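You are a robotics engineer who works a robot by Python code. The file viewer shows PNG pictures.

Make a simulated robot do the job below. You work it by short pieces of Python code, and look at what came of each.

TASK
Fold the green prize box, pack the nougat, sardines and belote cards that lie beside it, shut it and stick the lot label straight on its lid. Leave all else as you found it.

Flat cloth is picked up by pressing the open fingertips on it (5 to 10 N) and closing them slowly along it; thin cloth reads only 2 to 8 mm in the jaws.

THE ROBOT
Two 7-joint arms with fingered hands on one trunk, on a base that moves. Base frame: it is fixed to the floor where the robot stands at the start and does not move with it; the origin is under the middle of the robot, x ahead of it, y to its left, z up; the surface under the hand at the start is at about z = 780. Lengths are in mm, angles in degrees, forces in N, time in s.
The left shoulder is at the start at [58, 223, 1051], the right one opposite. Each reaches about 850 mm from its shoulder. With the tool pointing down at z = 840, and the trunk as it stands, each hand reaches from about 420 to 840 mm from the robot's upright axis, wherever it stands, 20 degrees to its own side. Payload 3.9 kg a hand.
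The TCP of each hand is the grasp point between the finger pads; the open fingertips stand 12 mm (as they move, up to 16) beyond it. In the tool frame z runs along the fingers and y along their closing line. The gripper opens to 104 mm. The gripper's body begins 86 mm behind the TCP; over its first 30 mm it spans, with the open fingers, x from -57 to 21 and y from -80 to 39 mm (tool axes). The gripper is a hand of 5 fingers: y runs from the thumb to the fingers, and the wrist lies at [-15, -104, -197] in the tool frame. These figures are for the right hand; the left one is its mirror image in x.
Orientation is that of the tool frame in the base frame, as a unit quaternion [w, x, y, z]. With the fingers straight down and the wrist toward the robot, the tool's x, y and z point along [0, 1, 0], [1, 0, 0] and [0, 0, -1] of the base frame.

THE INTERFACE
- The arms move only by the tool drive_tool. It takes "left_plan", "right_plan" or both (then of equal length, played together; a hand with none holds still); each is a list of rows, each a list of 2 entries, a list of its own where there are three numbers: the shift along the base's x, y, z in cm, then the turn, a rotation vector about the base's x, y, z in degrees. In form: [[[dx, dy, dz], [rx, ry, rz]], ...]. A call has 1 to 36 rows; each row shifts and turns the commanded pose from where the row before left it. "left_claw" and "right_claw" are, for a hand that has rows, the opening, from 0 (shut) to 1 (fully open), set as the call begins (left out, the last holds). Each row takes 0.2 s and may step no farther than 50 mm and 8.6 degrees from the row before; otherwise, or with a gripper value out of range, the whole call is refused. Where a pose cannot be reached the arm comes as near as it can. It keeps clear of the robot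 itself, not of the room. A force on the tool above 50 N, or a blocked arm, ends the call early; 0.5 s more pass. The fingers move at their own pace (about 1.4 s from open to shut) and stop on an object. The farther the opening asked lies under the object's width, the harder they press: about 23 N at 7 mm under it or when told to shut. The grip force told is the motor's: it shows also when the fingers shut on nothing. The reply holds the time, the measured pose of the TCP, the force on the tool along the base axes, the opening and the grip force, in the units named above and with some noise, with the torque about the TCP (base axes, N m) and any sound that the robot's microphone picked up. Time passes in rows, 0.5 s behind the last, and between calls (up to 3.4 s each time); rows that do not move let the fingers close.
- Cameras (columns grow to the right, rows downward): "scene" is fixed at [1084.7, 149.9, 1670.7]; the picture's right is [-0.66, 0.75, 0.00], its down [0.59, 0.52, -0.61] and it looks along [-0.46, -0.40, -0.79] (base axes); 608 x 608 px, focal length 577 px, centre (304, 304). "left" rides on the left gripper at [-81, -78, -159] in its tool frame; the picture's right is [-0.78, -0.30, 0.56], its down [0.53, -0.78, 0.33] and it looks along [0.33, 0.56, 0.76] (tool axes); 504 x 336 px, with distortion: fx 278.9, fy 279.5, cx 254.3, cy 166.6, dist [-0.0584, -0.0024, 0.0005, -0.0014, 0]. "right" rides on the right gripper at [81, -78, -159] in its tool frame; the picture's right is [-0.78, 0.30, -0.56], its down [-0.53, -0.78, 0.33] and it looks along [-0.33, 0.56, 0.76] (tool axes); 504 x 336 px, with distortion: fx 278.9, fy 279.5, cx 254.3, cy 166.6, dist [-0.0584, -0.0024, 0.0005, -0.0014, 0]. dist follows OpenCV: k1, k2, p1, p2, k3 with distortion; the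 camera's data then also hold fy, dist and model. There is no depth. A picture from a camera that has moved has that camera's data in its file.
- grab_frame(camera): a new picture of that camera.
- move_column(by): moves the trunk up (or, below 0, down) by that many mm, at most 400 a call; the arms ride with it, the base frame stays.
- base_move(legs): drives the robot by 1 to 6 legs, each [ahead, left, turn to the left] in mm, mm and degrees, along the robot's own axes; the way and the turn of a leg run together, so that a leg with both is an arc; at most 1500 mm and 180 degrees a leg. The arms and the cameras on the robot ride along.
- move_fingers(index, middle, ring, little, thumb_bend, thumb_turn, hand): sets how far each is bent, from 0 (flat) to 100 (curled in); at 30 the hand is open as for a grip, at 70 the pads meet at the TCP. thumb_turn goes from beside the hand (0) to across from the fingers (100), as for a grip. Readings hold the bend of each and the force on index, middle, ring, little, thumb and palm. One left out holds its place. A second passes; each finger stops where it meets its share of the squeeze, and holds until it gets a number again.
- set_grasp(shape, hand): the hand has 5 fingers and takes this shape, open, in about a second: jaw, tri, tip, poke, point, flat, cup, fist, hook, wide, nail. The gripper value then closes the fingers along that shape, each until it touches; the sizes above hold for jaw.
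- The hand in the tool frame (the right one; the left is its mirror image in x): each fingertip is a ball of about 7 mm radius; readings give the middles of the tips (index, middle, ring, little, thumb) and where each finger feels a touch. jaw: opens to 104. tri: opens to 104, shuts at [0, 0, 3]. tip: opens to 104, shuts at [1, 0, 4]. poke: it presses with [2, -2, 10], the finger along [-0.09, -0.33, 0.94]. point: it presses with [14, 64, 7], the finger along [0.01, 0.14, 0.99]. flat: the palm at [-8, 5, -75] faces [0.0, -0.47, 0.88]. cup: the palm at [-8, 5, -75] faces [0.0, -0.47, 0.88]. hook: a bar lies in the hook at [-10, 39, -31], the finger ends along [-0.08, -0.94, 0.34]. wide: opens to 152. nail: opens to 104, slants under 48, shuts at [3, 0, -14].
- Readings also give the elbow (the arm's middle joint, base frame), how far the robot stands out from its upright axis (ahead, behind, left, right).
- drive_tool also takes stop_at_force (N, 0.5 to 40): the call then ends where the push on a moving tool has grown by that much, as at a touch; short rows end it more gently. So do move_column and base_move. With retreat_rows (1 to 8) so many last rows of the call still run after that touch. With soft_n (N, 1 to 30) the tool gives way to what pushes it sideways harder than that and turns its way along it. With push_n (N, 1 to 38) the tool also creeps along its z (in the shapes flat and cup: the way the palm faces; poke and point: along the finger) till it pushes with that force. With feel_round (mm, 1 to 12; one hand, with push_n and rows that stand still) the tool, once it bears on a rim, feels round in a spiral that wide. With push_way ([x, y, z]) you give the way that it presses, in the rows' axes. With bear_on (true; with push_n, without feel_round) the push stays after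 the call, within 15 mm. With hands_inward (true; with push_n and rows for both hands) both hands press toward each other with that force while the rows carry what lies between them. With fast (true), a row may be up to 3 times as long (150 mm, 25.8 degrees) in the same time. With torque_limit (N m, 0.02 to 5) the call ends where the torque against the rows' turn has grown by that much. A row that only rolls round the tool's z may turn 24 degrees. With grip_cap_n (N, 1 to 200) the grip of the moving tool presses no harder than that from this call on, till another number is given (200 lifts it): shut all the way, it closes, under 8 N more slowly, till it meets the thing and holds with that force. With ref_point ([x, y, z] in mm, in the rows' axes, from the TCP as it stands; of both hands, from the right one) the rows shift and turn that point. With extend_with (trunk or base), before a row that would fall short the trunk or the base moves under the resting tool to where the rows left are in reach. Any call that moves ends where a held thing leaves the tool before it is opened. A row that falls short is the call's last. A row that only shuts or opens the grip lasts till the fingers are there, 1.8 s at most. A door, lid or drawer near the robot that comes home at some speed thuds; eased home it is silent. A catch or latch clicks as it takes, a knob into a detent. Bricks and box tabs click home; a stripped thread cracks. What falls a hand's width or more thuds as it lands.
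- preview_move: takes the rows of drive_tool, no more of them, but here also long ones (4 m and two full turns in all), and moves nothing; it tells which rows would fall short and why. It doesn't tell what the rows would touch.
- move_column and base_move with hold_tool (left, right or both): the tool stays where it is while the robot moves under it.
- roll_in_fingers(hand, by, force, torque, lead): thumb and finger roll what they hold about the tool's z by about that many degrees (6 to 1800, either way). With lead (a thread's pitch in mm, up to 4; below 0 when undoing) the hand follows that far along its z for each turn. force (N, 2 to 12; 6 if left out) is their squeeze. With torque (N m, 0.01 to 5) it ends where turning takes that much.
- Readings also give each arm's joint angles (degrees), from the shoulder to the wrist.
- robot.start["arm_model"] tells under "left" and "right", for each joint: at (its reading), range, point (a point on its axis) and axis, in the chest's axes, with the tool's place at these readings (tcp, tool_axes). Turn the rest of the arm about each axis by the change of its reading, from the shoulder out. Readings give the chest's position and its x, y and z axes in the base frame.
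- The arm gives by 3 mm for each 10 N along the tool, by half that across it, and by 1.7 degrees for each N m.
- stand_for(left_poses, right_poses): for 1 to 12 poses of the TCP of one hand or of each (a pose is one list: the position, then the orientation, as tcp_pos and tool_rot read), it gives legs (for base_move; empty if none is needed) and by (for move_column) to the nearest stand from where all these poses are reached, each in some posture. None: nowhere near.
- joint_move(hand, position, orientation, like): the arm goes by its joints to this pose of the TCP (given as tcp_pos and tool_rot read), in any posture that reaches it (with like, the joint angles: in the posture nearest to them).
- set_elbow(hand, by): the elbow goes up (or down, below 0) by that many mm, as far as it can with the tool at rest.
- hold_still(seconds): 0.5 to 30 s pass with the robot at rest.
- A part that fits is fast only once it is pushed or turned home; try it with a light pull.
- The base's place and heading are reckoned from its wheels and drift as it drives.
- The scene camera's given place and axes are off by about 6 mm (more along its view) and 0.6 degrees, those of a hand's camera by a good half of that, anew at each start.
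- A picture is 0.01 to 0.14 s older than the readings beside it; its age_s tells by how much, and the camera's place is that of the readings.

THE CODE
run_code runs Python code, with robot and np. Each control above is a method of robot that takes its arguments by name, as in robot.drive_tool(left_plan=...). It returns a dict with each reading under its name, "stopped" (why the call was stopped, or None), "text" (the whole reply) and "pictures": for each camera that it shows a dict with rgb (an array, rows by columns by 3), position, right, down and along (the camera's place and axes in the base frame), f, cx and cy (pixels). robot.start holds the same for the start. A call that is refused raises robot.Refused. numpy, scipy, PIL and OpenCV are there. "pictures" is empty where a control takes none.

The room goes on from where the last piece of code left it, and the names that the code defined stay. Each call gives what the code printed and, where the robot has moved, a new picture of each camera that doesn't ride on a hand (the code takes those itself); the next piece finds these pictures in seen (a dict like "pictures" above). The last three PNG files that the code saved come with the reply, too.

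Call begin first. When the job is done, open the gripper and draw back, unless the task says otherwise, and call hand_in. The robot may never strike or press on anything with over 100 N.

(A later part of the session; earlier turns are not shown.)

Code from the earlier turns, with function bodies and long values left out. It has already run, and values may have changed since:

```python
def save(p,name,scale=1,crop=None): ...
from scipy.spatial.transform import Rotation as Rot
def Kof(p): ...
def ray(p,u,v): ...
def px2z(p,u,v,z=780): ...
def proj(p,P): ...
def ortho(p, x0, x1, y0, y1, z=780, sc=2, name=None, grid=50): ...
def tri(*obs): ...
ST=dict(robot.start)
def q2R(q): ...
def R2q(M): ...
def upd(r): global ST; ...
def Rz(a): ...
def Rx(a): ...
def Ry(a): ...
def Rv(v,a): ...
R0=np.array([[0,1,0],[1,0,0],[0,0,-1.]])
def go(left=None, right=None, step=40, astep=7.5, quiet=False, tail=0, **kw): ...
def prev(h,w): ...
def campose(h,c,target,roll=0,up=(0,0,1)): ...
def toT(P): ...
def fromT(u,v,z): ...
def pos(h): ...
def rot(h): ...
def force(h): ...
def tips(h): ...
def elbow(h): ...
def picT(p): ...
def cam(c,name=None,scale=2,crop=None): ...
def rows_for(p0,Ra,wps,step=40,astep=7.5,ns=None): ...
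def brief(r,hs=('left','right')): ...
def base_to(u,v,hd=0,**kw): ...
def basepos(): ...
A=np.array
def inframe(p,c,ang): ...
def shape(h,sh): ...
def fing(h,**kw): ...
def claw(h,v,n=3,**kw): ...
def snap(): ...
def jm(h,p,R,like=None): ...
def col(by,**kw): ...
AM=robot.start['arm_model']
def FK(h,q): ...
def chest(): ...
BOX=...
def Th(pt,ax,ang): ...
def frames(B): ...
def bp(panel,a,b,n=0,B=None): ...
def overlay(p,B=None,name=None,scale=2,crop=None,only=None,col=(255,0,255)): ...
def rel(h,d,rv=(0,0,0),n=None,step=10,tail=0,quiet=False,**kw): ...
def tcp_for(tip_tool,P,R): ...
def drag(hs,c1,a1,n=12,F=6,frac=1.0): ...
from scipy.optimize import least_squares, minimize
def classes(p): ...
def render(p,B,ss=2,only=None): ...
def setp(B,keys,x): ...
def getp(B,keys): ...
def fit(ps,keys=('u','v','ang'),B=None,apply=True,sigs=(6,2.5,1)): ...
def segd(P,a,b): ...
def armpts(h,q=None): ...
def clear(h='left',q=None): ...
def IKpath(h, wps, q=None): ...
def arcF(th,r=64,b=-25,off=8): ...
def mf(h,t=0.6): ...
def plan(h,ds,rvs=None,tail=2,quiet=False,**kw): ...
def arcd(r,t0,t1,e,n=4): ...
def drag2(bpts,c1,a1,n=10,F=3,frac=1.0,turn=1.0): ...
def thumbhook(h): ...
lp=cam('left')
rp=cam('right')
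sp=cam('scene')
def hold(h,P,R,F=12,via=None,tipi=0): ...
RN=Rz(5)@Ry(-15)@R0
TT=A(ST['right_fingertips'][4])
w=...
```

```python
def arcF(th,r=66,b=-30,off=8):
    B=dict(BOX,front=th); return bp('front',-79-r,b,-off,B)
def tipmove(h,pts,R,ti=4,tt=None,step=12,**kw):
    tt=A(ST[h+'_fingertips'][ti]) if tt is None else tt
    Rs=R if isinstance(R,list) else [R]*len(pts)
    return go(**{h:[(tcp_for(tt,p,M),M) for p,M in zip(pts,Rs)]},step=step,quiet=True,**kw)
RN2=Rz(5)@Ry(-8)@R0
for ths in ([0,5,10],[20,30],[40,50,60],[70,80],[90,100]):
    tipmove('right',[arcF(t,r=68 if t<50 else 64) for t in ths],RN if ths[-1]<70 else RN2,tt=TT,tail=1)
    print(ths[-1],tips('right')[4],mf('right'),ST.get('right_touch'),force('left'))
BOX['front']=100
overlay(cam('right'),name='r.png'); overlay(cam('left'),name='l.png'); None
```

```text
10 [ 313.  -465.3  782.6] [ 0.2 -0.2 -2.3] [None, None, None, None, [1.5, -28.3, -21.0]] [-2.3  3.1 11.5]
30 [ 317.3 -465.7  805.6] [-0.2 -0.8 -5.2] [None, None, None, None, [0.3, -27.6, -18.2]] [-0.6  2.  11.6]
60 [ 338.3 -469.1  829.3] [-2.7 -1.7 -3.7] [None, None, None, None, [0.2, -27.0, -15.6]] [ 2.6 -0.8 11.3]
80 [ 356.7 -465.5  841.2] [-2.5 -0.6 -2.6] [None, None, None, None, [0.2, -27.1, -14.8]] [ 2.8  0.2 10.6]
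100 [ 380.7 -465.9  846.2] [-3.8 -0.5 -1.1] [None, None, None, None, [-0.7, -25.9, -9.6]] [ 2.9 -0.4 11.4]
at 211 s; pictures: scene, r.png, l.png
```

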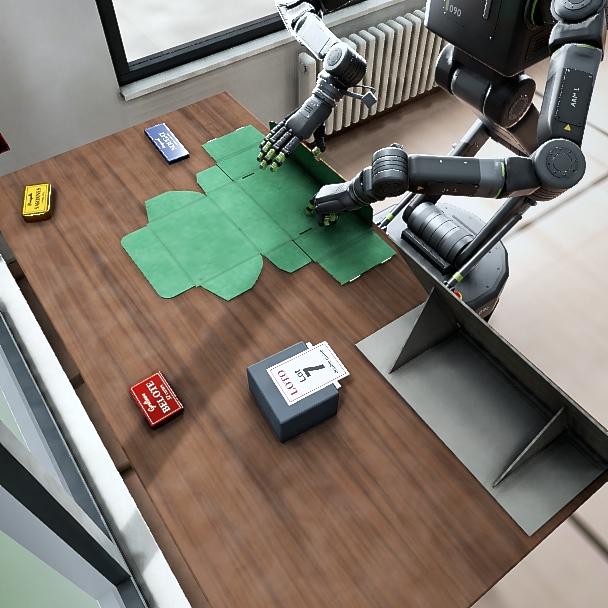

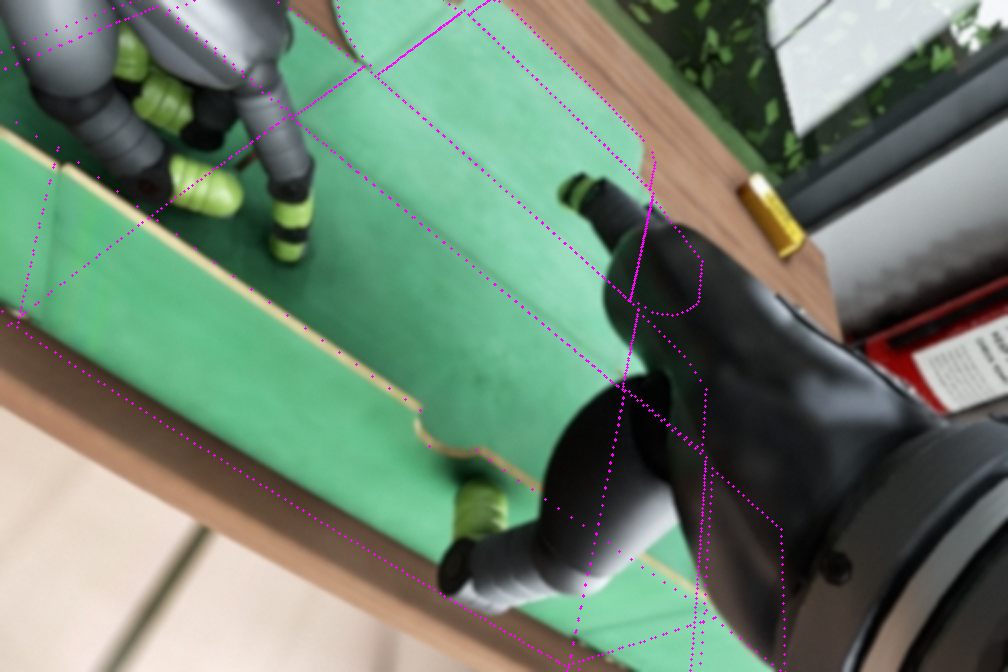

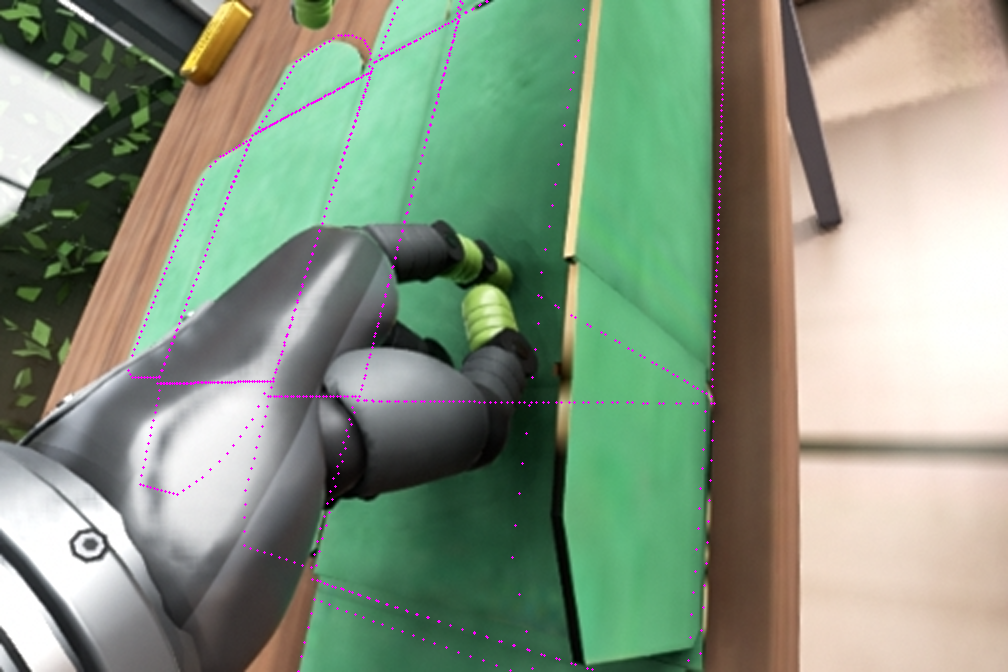

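```python
sp=cam('scene'); B_=fit([sp],keys=('u','v','ang','front'),apply=False)
for th in (90,80,70,60,50,40):
    tipmove('right',[arcF(th,r=64)],RN2,tt=TT,tail=1); f=mf('right'); print(th,tips('right')[4],f)
    if np.linalg.norm(f)<0.4: break
sp=cam('scene'); B_=fit([sp],keys=('u','v','ang','front'),B=dict(B_,front=th),apply=False)
overlay(sp,B_,name='s.png',scale=3,crop=(100,80,450,350))
overlay(cam('right'),B_,name='r.png'); overlay(cam('left'),B_,name='l.png'); None
```

```text
fit {'u': 463.7, 'v': -442.6, 'ang': 1.0, 'front': 97.7}
90 [ 371.4 -466.7  846. ] [-2.2  1.1  0.2]
80 [ 361.  -466.7  843.8] [-1.6 -0.   0.6]
70 [ 350.  -465.9  839.7] [-0.4  0.  -0.4]
60 [ 342.2 -468.2  832.8] [-0.   0.3  0. ]
fit {'u': 463.8, 'v': -442.4, 'ang': 1.0, 'front': 63.1}
at 217 s; pictures: scene, s.png, r.png, l.png
```

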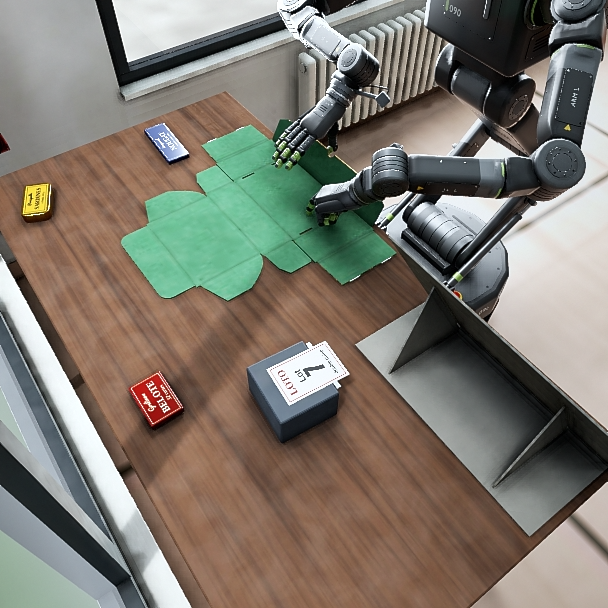

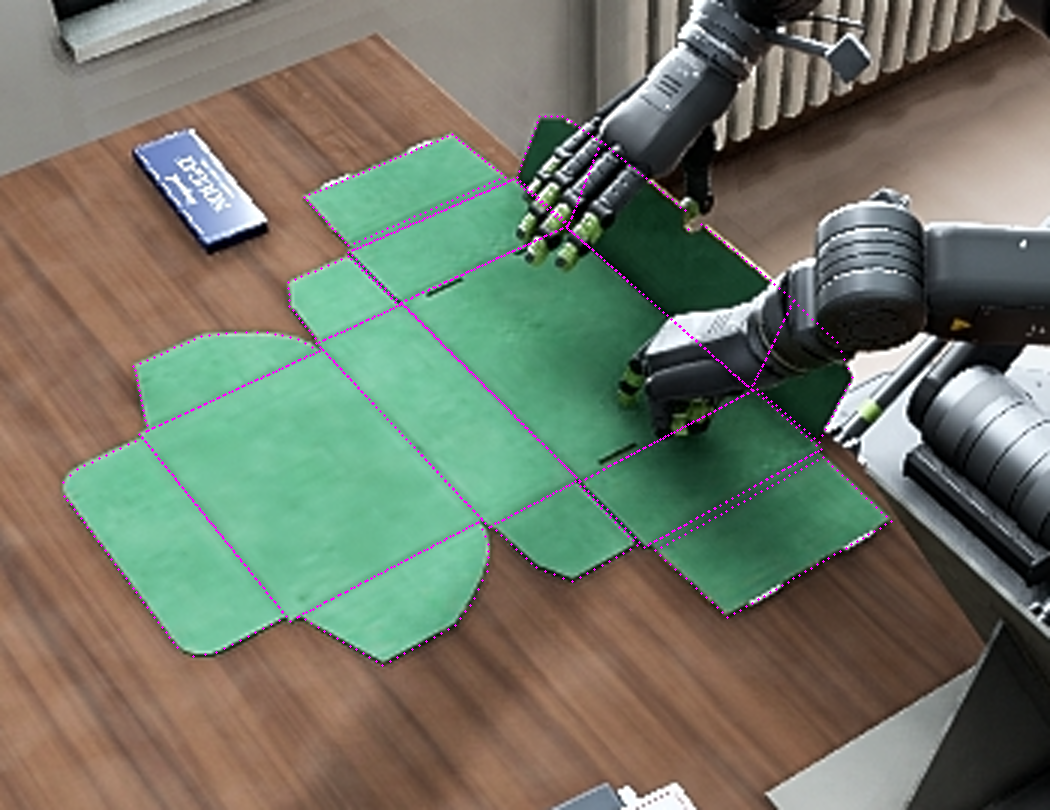

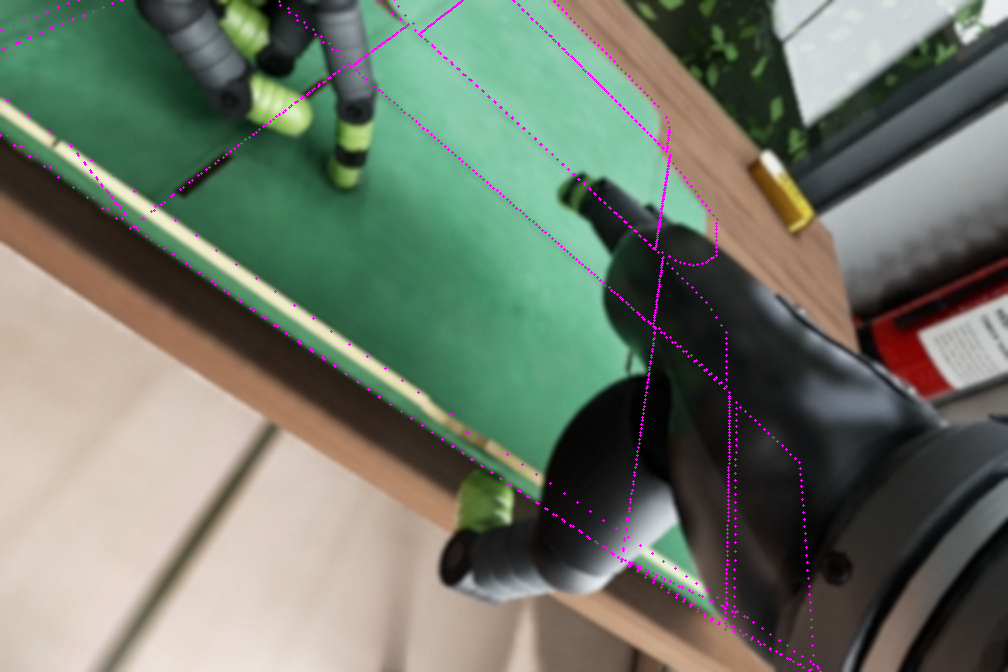

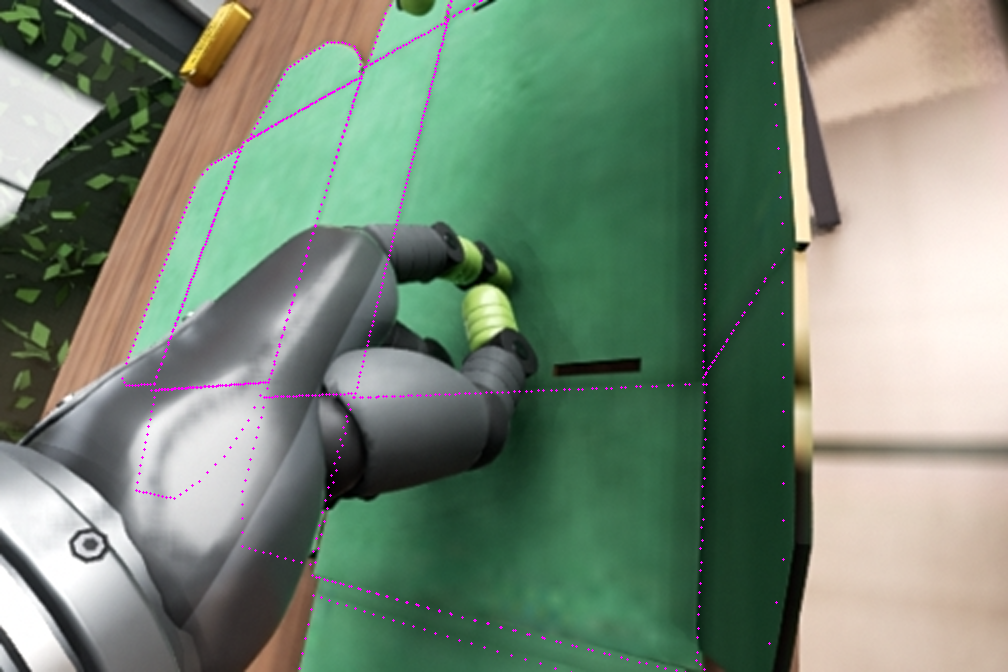

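```python
BOX.update(c=[465.5,-439],ang=1.0,front=60)
go(right=[(pos('right')+A([-35,0,0]),None),(pos('right')+A([-35,0,90]),None),(A([400,-680,950.]),R0)],quiet=True)
go(left=[(pos('left')+A([0,0,130]),None),(A([340,-380,930.]),Ry(-30)@R0)],quiet=True)
shape('left','jaw'); claw('left',0.45,4); shape('right','flat')
RP=Rz(BOX['ang'])@Ry(-30)@R0
pP=bp('front',-79-56,28)
go(left=[(pP-RP[:,2]*55,RP),(pP,RP)],step=15,tail=1); print(tips('left'))
overlay(cam('left'),name='l.png'); overlay(cam('right'),name='r.png'); None
```

```text
off target left [-2.5  3.1 -6.9] 1.8
left p [ 357.6 -413.6  830.2] F [ 1.2 -1.1  0.7] op 46.4 ff [0.0, 0.0, 0.0, 0.0, 0.0, 0.1] elb [ 111. -110.  886.]
[[ 386.  -419.3  841.9]
 [ 385.4 -402.1  841.3]
 [ 383.9 -386.1  845.4]
 [ 379.6 -370.6  857.7]
 [ 332.4 -415.1  812.2]]
at 229 s; pictures: scene, l.png, r.png
```

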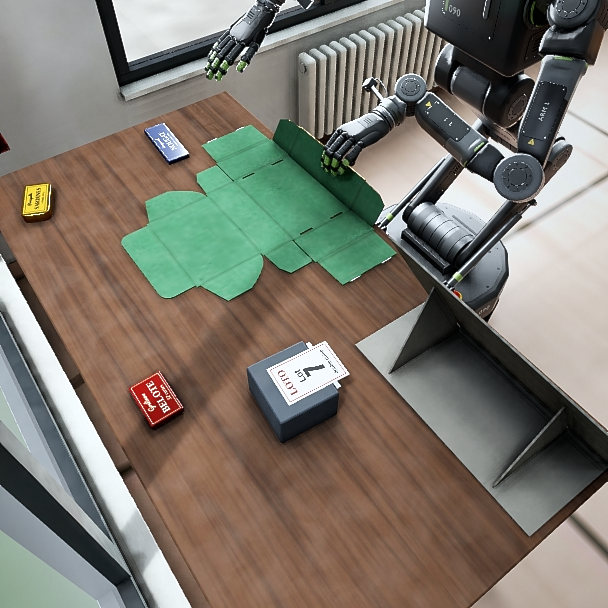

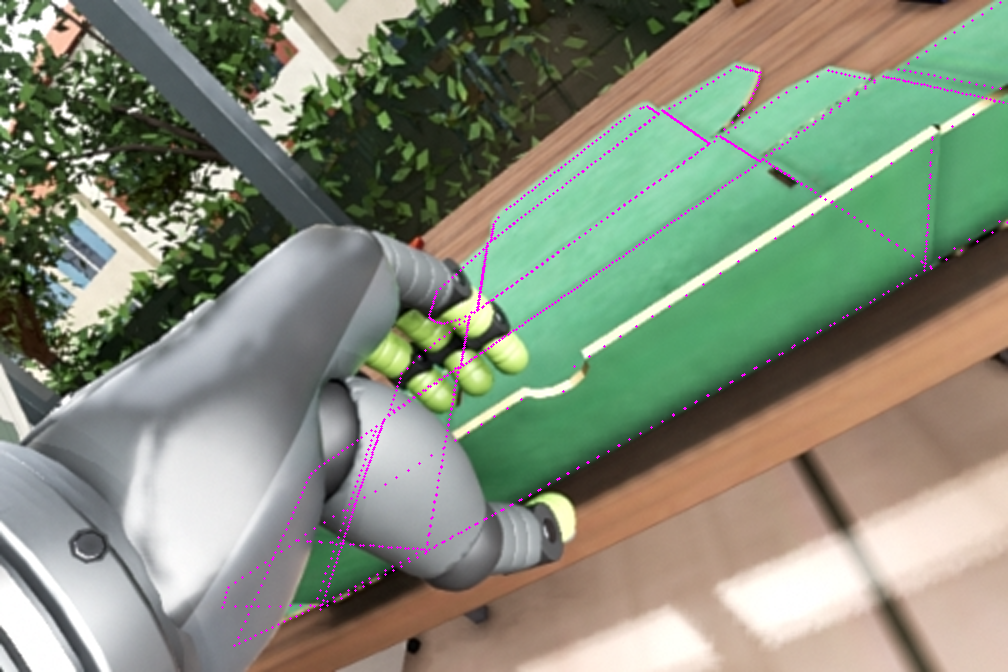

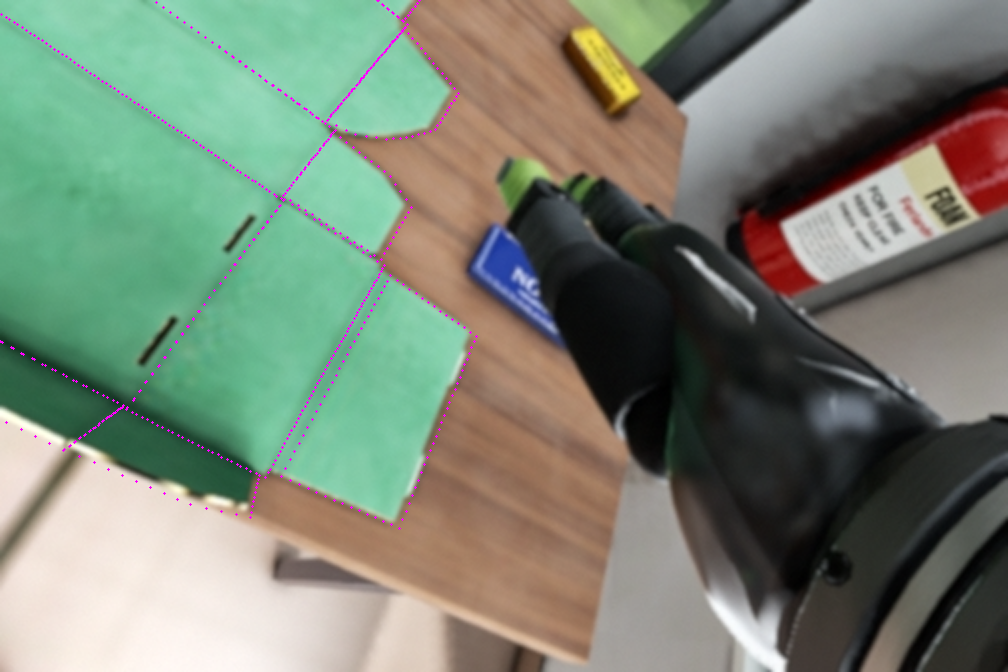

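```python
def chest_at(u,v,hd,z):
    return A([u,v,z])+Rz(hd)@A([-8,0,0.]), Rz(hd)@Ry(4)
def ik(h,p,R,ch=None,q0=None,tries=6):
    c,C=chest() if ch is None else ch; lim=A(AM[h]['range']); pt=C.T@(A(p)-c); Rt=C.T@R; best=None
    rng=np.random.default_rng(0); qn=A([60,35,-60,90,40,-60,30.]) if q0 is None else A(q0,float)
    for k in range(tries):
        q=np.clip(qn+(rng.normal(0,25,7) if k else 0),lim[:,0]+1,lim[:,1]-1)
        def f(q):
            p_,Rm,_,_=FK(h,q); return np.r_[pt-p_,200*Rot.from_matrix(Rt@Rm.T).as_rotvec(),0.02*(q-qn)]
        s_=least_squares(f,q,bounds=(lim[:,0]+1,lim[:,1]-1),max_nfev=40); e=np.linalg.norm(s_.fun[:6])
        if best is None or e<best[0]-0.3: best=(e,s_.x)
        if e<1: break
    e,q=best; el=C@FK(h,q)[2][3]+c
    return e,q,el
def show(h,poses,ch=None):
    q=None
    for p,R in poses:
        e,q,el=ik(h,p,R,ch,q); print(h,'p',np.round(p),'err',round(e),'q',np.round(q),'elb',np.round(el))
B1=dict(BOX,c=[400,-439],ang=0)
MT=A([-11.3,105.6,-18.9])
RS=Rz(88)@Ry(-10)@R0
PR=[(tcp_for(MT,bp('lid',225,-140,-10,dict(B1,back=t)),RS),RS) for t in (5,45,90)]
PL=[(bp('front',-135,28,0,B1),RP),(tcp_for(MT*[-1,1,1],bp('base',15,-20,7,B1),Ry(15)@R0),Ry(15)@R0)]
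for st in ((-104,-437,0,1135),(-40,-540,20,1080),(-60,-560,25,1060)):
    print(st); ch=chest_at(*st); show('right',PR,ch); show('left',PL,ch)
print(chest())
```

```text
(-104, -437, 0, 1135)
right p [ 611. -679.  747.] err 75 q [  75.   15.  -72.    7.  122.  -68. -109.] elb [ 233. -725. 1036.]
right p [ 575. -679.  840.] err 37 q [  83.   17.  -73.    7.  121.  -82. -103.] elb [ 241. -734. 1077.]
right p [ 474. -679.  890.] err 0 q [ 80.  40. -74.  52. 124. -80. -82.] elb [ 184. -854. 1075.]
left p [ 293. -411.  829.] err 0 q [ 32.  21. -75. 127. -33. -96.  70.] elb [  77. -111.  858.]
left p [ 308. -470.  797.] err 0 q [  39.    1.  -50.  102.   11. -110.   53.] elb [ 125. -224.  871.]
(-40, -540, 20, 1080)
right p [ 611. -679.  747.] err 0 q [ 51.  41. -25.  52.  92. -82. -78.] elb [ 321. -865.  919.]
right p [ 575. -679.  840.] err 0 q [ 49.  49. -22.  73.  95. -86. -61.] elb [ 307. -907.  936.]
right p [ 474. -679.  890.] err 0 q [ 33.  61. -12. 102. 103. -81. -45.] elb [ 253. -973.  949.]
left p [ 293. -411.  829.] err 0 q [ 31.  26. -70. 142. -21. -87.  56.] elb [   4. -148.  812.]
left p [ 308. -470.  797.] err 0 q [  48.    3.  -59.  114.   28. -114.   53.] elb [ 133. -235.  849.]
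(-60, -560, 25, 1060)
right p [ 611. -679.  747.] err 0 q [ 50.  45. -23.  54.  93. -82. -75.] elb [ 324. -874.  907.]
right p [ 575. -679.  840.] err 0 q [ 49.  53. -20.  73.  96. -86. -59.] elb [ 312. -914.  928.]
right p [ 474. -679.  890.] err 0 q [ 31.  65.  -7. 102. 104. -81. -43.] elb [ 261. -980.  943.]
left p [ 293. -411.  829.] err 0 q [ 38.  25. -67. 139. -10. -84.  54.] elb [ -17. -159.  808.]
left p [ 308. -470.  797.] err 0 q [  54.    1.  -59.  108.   33. -111.   49.] elb [ 111. -244.  855.]
(array([-111.5, -438.6, 1140.1]), array([[ 1. ,  0. ,  0.1],
       [-0. ,  1. , -0. ],
       [-0.1,  0. ,  1. ]]))
at 229 s; pictures: none, as the robot has not moved
```

```python
r=claw('left',0.0,8,grip_cap_n=12); brief(r,['left']); print(ST['left_grip_force'],ST.get('left_touch'))
prev('left',(pos('left')+A([-65,0,0]),None))
rel('left',[-65,0,0],rv=[0,0,-1],step=6,tail=1)
BOX.update(c=[400,-439],ang=0)
sp=cam('scene'); fit([sp],keys=('u','v','ang','front'),apply=False)
overlay(cam('left'),name='l.png'); overlay(cam('right'),name='r.png'); None
```

```text
left p [ 357.2 -413.5  829.8] F [-0.1  0.4 -1.3] op 0.0 ff [6.9, 2.3, 0.8, 1.1, 11.3, 0.0] elb [ 114. -107.  890.]
12.2 [[-6.1, -0.8, 3.9], [11.0, -0.5, 2.7], [26.8, -2.0, -0.1], [43.1, -3.3, -11.9], [0.4, -4.6, 3.0]]
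every row is in reach
left fingertips at the last pose, as now bent (base frame): [[193.0, -476.0, 828.0], [196.0, -460.0, 829.0], [198.0, -444.0, 832.0], [194.0, -427.0, 841.0], [183.0, -468.0, 823.0]]
left p [ 291.1 -416.   830.8] F [-0.8 -0.3  0.6] op 0.0 ff [8.0, 2.0, 0.6, 0.2, 11.2, 0.0] elb [  90. -105.  876.]
fit {'u': 400.7, 'v': -435.1, 'ang': 4.9, 'front': 61.4}
at 235 s; pictures: scene, l.png, r.png
```

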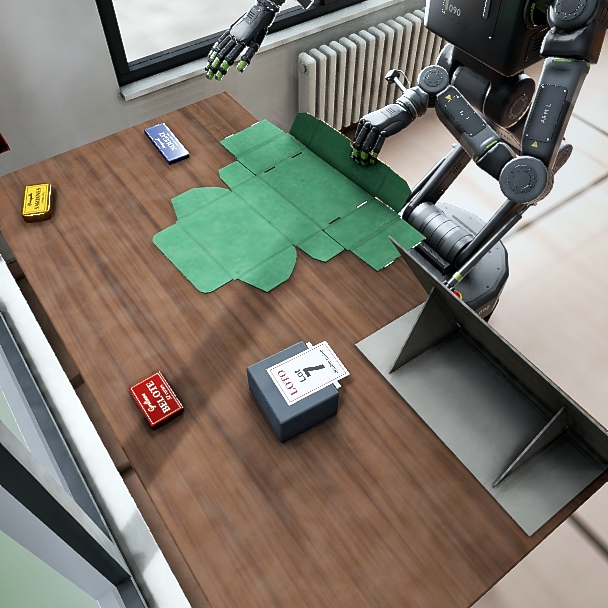

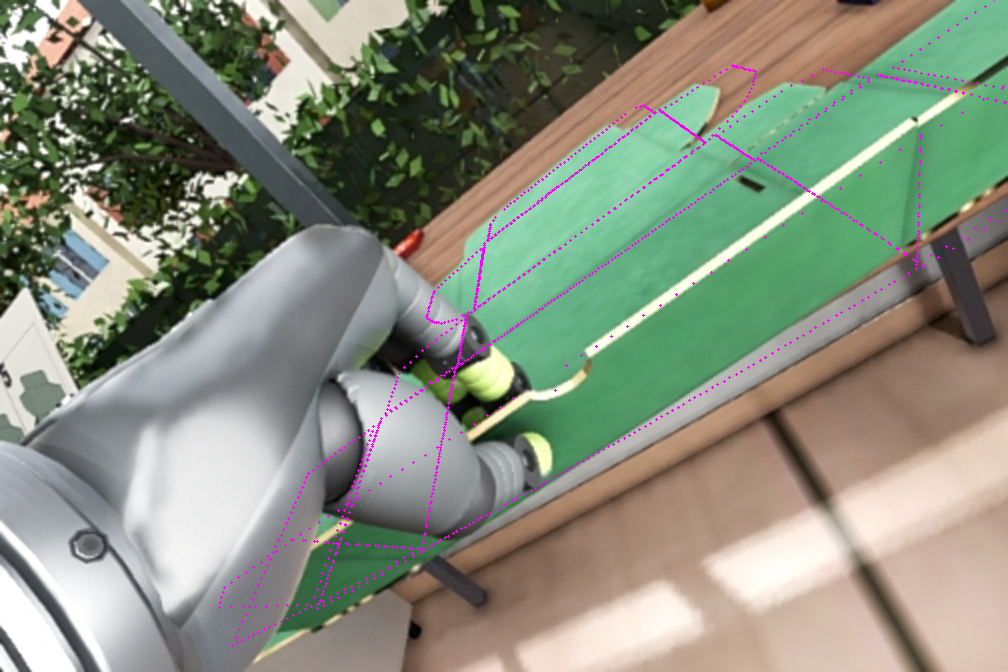

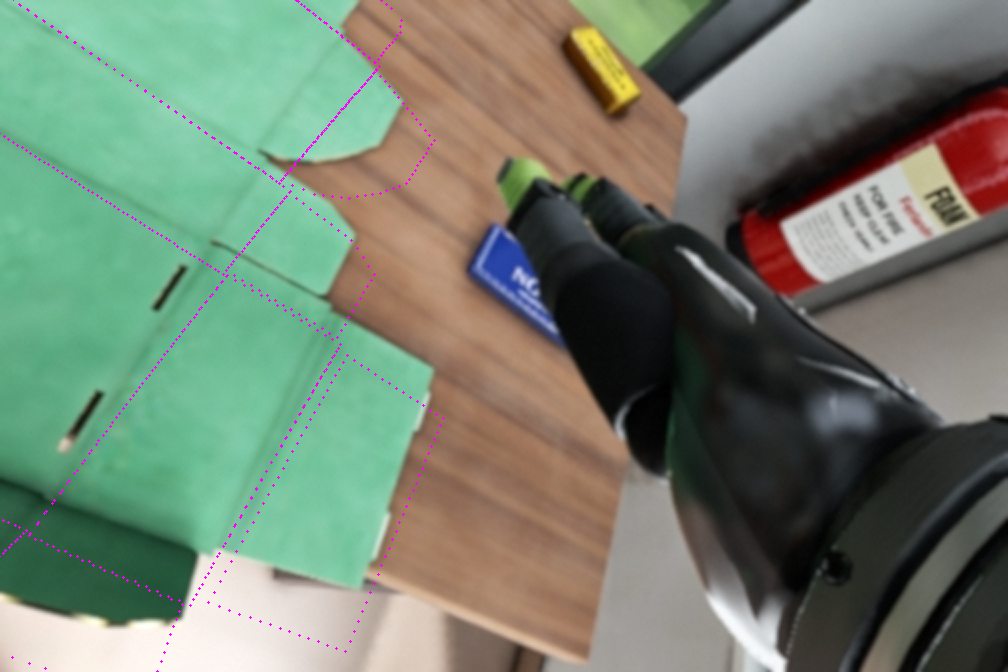

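```python
rel('left',[0,0,0],rv=[0,0,-5.5],n=5,tail=1)
sp=cam('scene'); B_=fit([sp],keys=('u','v','ang'),B=dict(BOX,c=[400,-445]),apply=False)
go(right=(A([430,-720,960.]),Rz(20)@R0),quiet=True)
base_to(-60,-540,15,hold_tool='left')
print(ST['left_joint angles'],ST['right_joint angles'])
sp=cam('scene'); B_=fit([sp],keys=('u','v','ang'),B=B_,apply=False)
overlay(cam('left'),B_,name='l.png'); overlay(cam('right'),B_,name='r.png'); None
```

```text
left p [ 293.1 -412.6  830.4] F [-0.3 -0.1  0.3] op 0.0 ff [10.2, 1.4, 0.1, 0.0, 11.6, 0.0] elb [ 87. -84. 885.]
fit {'u': 399.5, 'v': -436.8, 'ang': 4.7}
left p [ 292.2 -414.4  831.1] F [ 0.1  0.1 -0.5] op 0.0 ff [9.2, 0.9, 1.1, 0.1, 11.4, 0.0] elb [  9. -94. 916.]
right p [ 526.7 -671.5  958.9] F [-0.3 -0.1 -0.6] op 0.1 ff [0.1, 0.0, 0.0, 0.1, 0.1, 0.0] elb [ 263. -971. 1082.]
(array([ -59.1, -538.6]), 15.1)
[37.9, 39.0, -81.6, 135.5, -23.6, -73.9, 72.9] [73.0, 60.2, -58.8, 103.4, 70.3, -69.6, 20.4]
fit {'u': 398.5, 'v': -438.2, 'ang': 2.7}
at 243 s; pictures: scene, l.png, r.png
```

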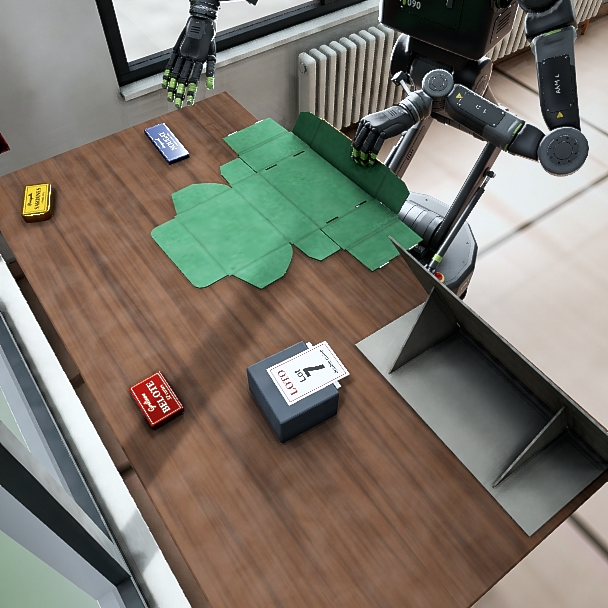

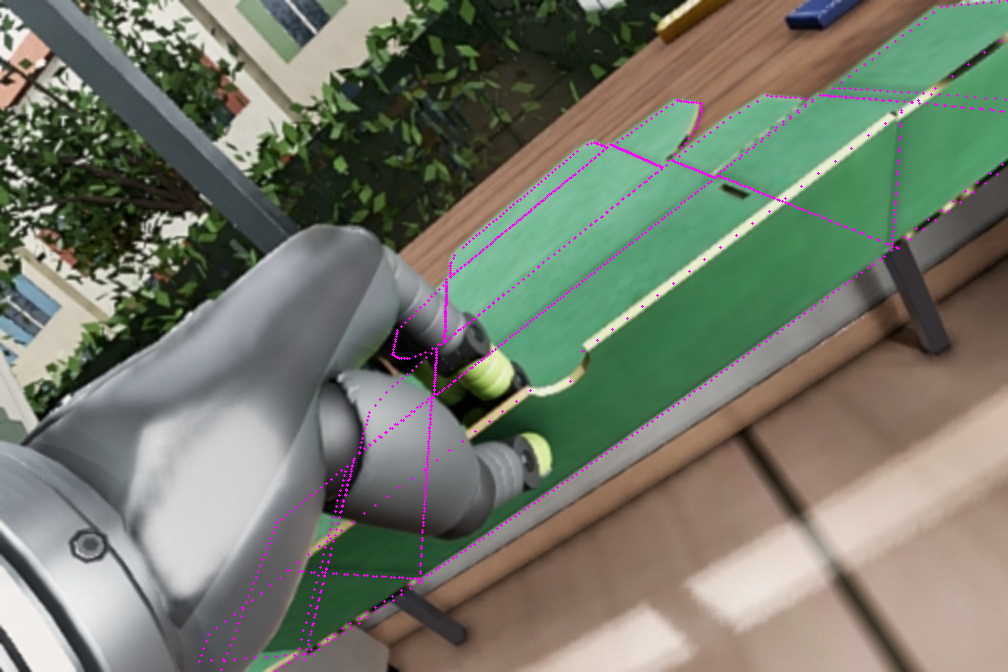

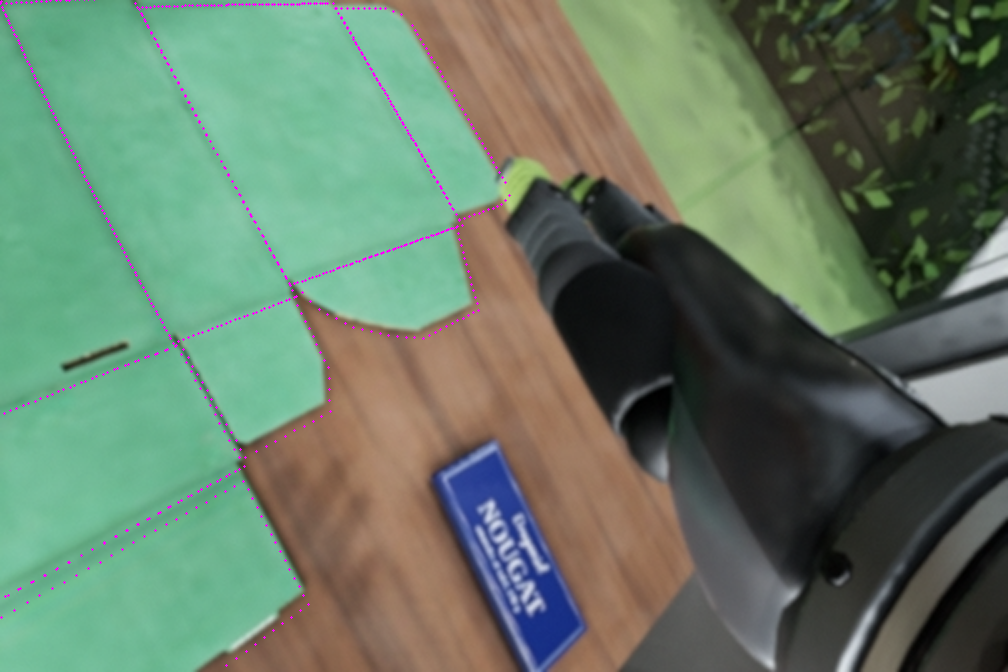

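```python
BOX.update(c=[400.5,-435],ang=2.7)
col(-40,hold_tool='left')
PIV=A([366,0,780.]); pL0=pos('left'); RL0=rot('left')
def tiltpose(t,k=0.7): 
    return (PIV+Ry(-t)@(pL0-PIV),Ry(-t*k)@RL0)
prev('left',[tiltpose(10),tiltpose(20)])
go(left=[tiltpose(t) for t in (3,6,9,12,15,18)],tail=2)
print(mf('left'))
rp=cam('right','r.png'); lp=cam('left','l.png')
```

```text
left p [ 292.5 -413.9  831. ] F [-0.3  0.2 -0.6] op 0.0 ff [9.2, 0.8, 1.3, 0.0, 11.3, 0.0] elb [ 29. -95. 880.]
right p [ 527.6 -672.9  919.4] F [-0.2  0.4  0.1] op 0.1 ff [0.1, 0.0, 0.0, 0.0, 0.0, 0.0] elb [ 268. -957.  996.]
chest [ -56.2 -540.9 1099.2] [-215.0, 177.0]
every row is in reach
left fingertips at the last pose, as now bent (base frame): [[181.0, -474.0, 802.0], [186.0, -458.0, 802.0], [187.0, -441.0, 804.0], [182.0, -424.0, 813.0], [173.0, -465.0, 793.0]]
left p [ 279.8 -414.1  805.6] F [-1.9  1.1  2.8] op 0.0 ff [10.6, 1.1, 1.0, 0.0, 11.7, 0.0] elb [-16. -91. 863.]
[-1.3  0.2  2.3]
at 247 s; pictures: scene, r.png, l.png
```

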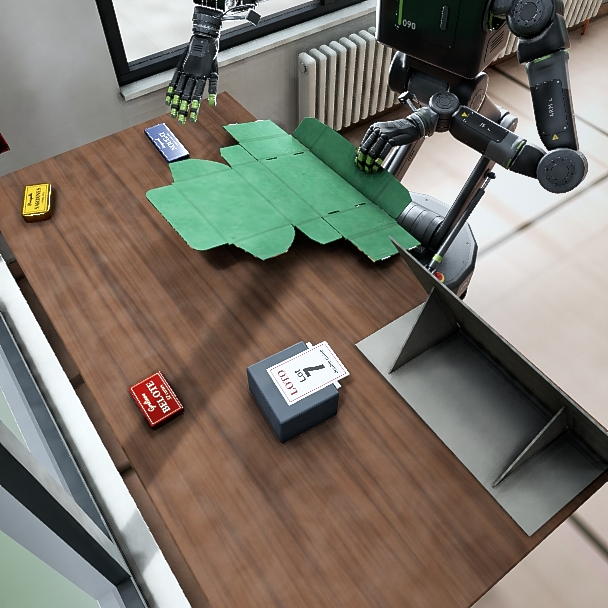

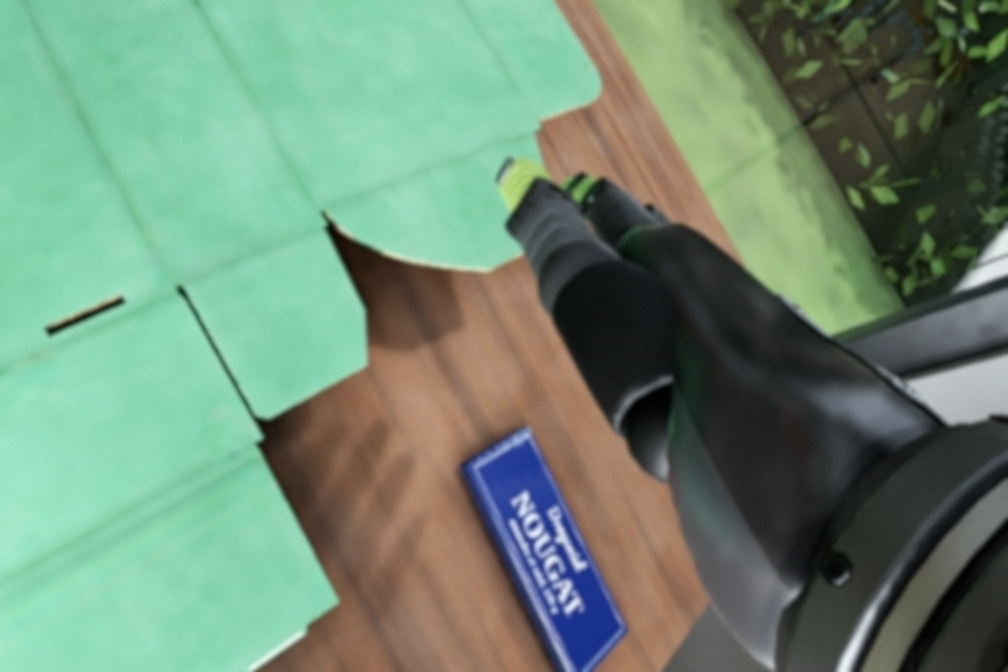

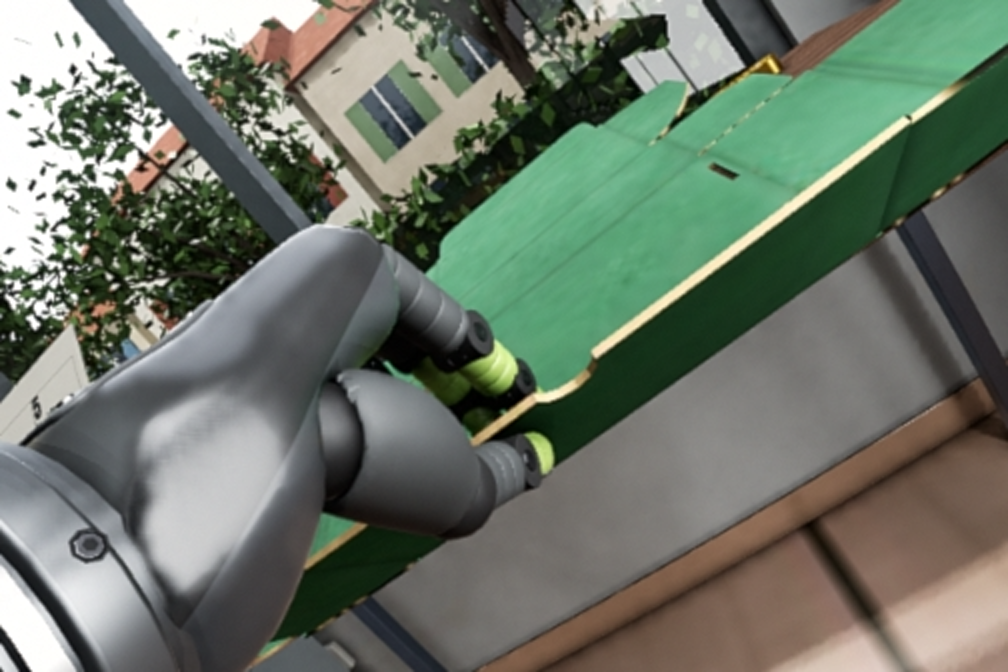

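```python
_frames=frames
def frames(B):
    F=_frames(B)
    if B.get('tilt',0):
        M=Th(PIV,[0,-1,0],B['tilt']); F={k:M@v for k,v in F.items()}
    return F
def sceneT():
    p=cam('scene'); p['position']=p['position']+SOFF; return p
SOFF=A([2,3.5,0])
BOX['tilt']=0
sp=sceneT(); rp=cam('right')
B_=fit([sp,rp],keys=('u','v','ang','tilt','back'),B=dict(BOX,tilt=16,back=-4),apply=False)
overlay(rp,B_,name='r.png'); overlay(sp,B_,name='s.png',scale=3,crop=(100,80,450,350))
print(bp('fR',223,-178,0,B_),bp('fR',280,-178,0,B_),bp('eBR',138,-193,0,B_))
print(ST['right_fingertips'])
```

```text
fit {'u': 400.0, 'v': -435.4, 'ang': 2.8, 'tilt': 15.0, 'back': -1.3}
[ 623.  -602.2  846.4] [ 678.3 -599.4  859.8] [ 541.2 -621.3  826.5]
[[11.6, 95.9, -25.1], [-11.7, 106.4, -18.7], [-31.7, 97.4, -24.3], [-54.2, 76.2, -35.7], [40.9, 56.2, -47.6]]
at 247 s; pictures: r.png, s.png
```

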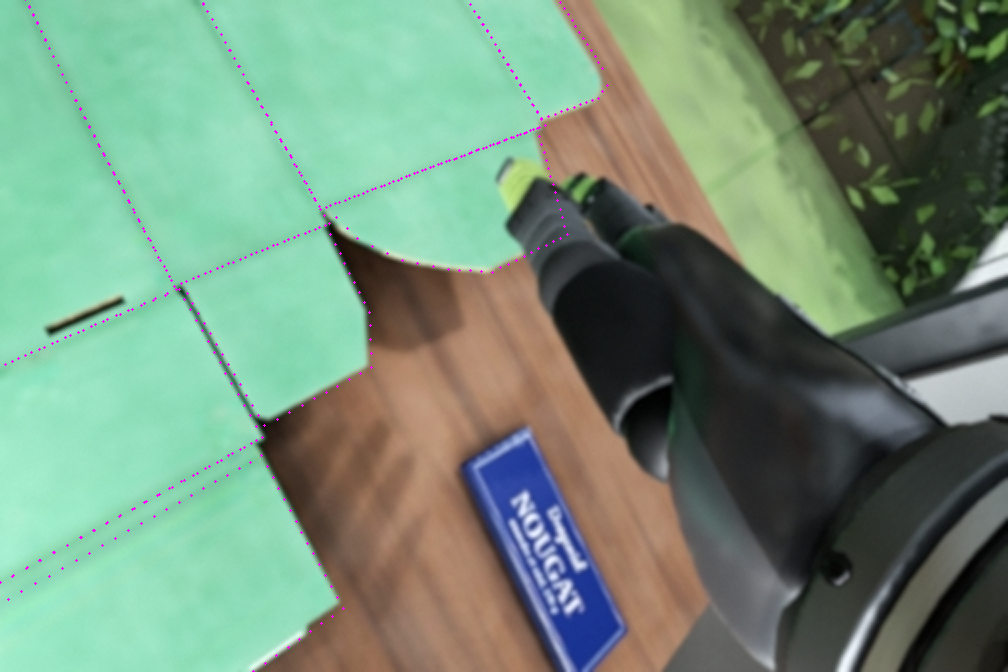

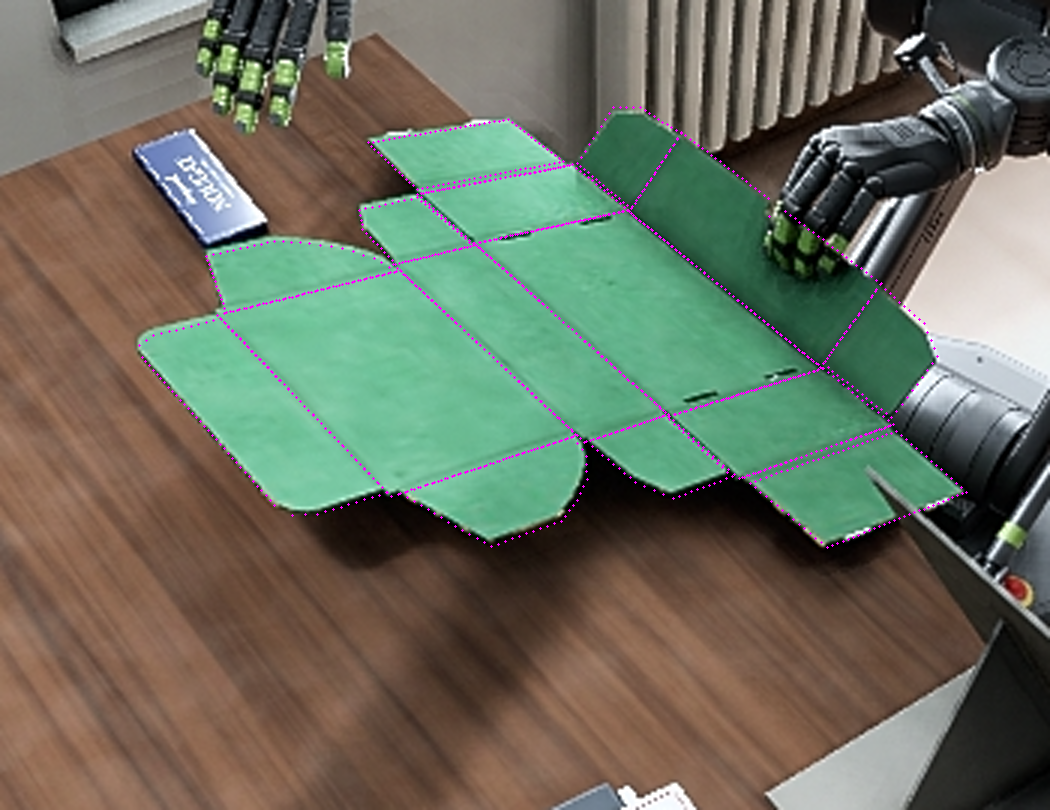

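```python
MT=A(ST['right_fingertips'][1]); RS=Rz(90)@Ry(-10)@R0
w=[(tcp_for(MT,[628,-660,930],Rz(60)@Ry(-5)@R0),Rz(60)@Ry(-5)@R0),(tcp_for(MT,[628,-640,880],RS),RS),(tcp_for(MT,[628,-635,812],RS),RS),(tcp_for(MT,[628,-565,812],RS),RS)]
w[0]=(w[0][0]+A([0,-20,0]),w[0][1])
IKpath('right',w); r=prev('right',w)
```

```text
right q [ 57.  61. -32.  83.  92. -74. -35.] err 0 elbow [ 247. -979. 1000.] board 736
right q [ 73.  39. -37.  35.  96. -93. -86.] err 0 elbow [ 329. -868. 1007.] board 713
right q [ 71.  34. -38.  24.  95. -88. -95.] err 0 elbow [ 332. -845.  991.] board 706
right q [ 68.  31. -38.  35.  95. -83. -86.] err 0 elbow [ 330. -830.  974.] board 636
every row is in reach
right fingertips at the last pose, as now bent (base frame): [[456.0, -699.0, 817.0], [481.0, -694.0, 813.0], [500.0, -709.0, 817.0], [516.0, -736.0, 825.0], [418.0, -734.0, 832.0]]
at 247 s; pictures: scene
```

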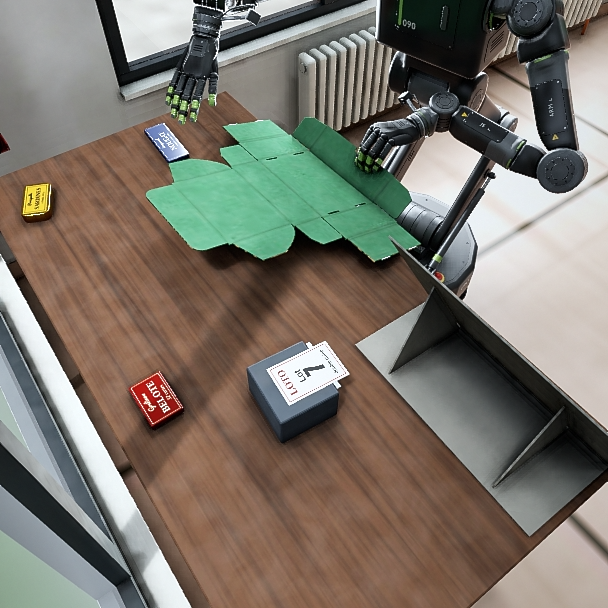

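```python
RS=Rz(85)@Ry(-10)@R0
w=[w[0]]+[(tcp_for(MT,p,RS),RS) for p in ([630,-640,880],[630,-635,812])]
go(right=w,step=25,tail=1); print(tips('right'))
tipmove('right',[[630,-565,812]],RS,tt=MT,tail=1); print(tips('right'),force('right'))
overlay(cam('right'),B_,name='r.png'); None
```

```text
right p [ 611.2 -734.   776.4] F [0.1 0.8 0.3] op 0.1 ff [0.0, 0.1, 0.0, 0.1, 0.0, 0.0] elb [ 310. -876.  962.]
[[ 607.7 -643.2  817.8]
 [ 631.9 -633.9  813.3]
 [ 650.9 -645.4  817.3]
 [ 671.3 -670.2  824.8]
 [ 574.7 -683.5  833. ]]
[[ 606.3 -576.3  816.8]
 [ 630.5 -567.   812.3]
 [ 649.6 -578.5  816.3]
 [ 670.  -603.3  823.9]
 [ 573.3 -616.6  832.1]] [-0.1 -0.   0. ]
at 252 s; pictures: scene, r.png
```

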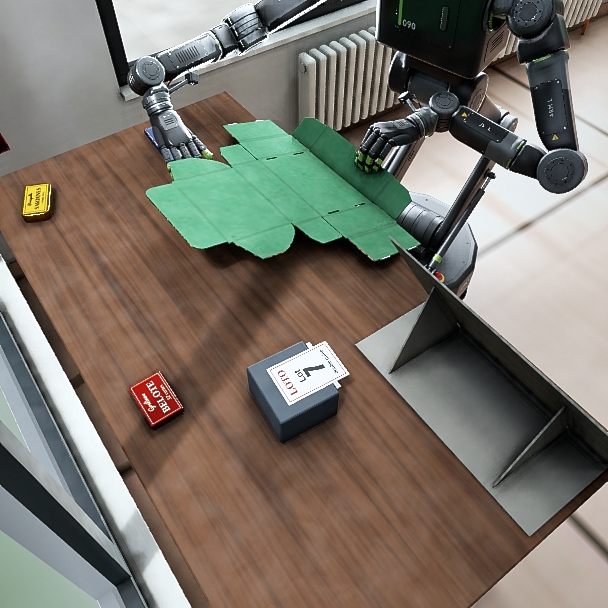

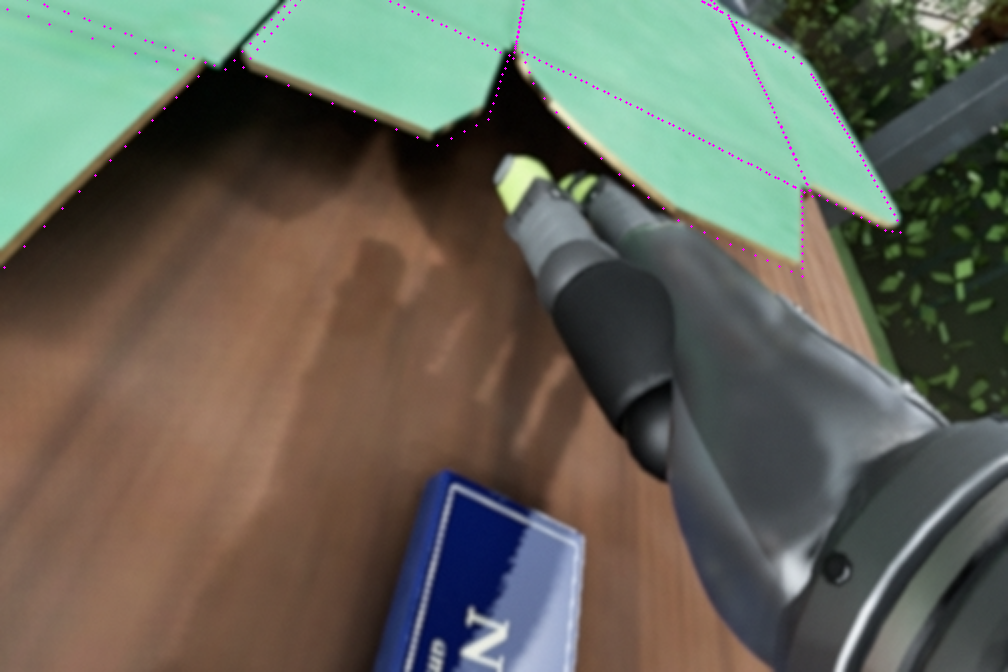

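```python
tipmove('right',[[632,-560,799]],RS,tt=MT,tail=1)
go(left=[tiltpose(t) for t in (15,12,9,7)],tail=2); print(mf('left'),mf('right'))
claw('left',0.45,7)
RLc=rot('left'); go(left=(pos('left')-RLc[:,2]*45+A([0,0,15]),None),step=12,quiet=True)
go(left=(A([300,-400,930.]),Rz(-10)@Ry(-15)@R0),quiet=True)
shape('left','flat')
sp=sceneT(); rp=cam('right')
B_=fit([sp,rp],keys=('u','v','ang','tilt','back'),B=dict(BOX,tilt=6,back=0),apply=False)
overlay(rp,B_,name='r.png'); overlay(sp,B_,name='s.png',scale=3,crop=(100,80,450,350)); print(ST['left_fingertips'])
```

```text
left p [ 286.2 -414.1  821.6] F [-0.3 -0.4 -0.3] op 0.0 ff [9.2, 0.7, 0.2, 0.1, 10.4, 0.0] elb [ 10. -92. 868.]
  >> right_touch: [-, [-10.3, 69.9, -64.1], -, -, -]
[-0.4  0.2 -0.1] [ 0.1  0.2 -0.4]
  off target left [ 20.8  -1.6 -39. ] 0
  off target left [-17.1 -13.9 -95.3] 20.6
fit {'u': 381.7, 'v': -451.3, 'ang': 6.0, 'tilt': -0.9, 'back': 3.0}
[[-10.7, 91.9, -19.3], [11.6, 103.9, -18.0], [32.2, 93.1, -19.1], [52.7, 70.9, -31.1], [-46.7, 54.3, -48.1]]
at 261 s; pictures: scene, r.png, s.png
```

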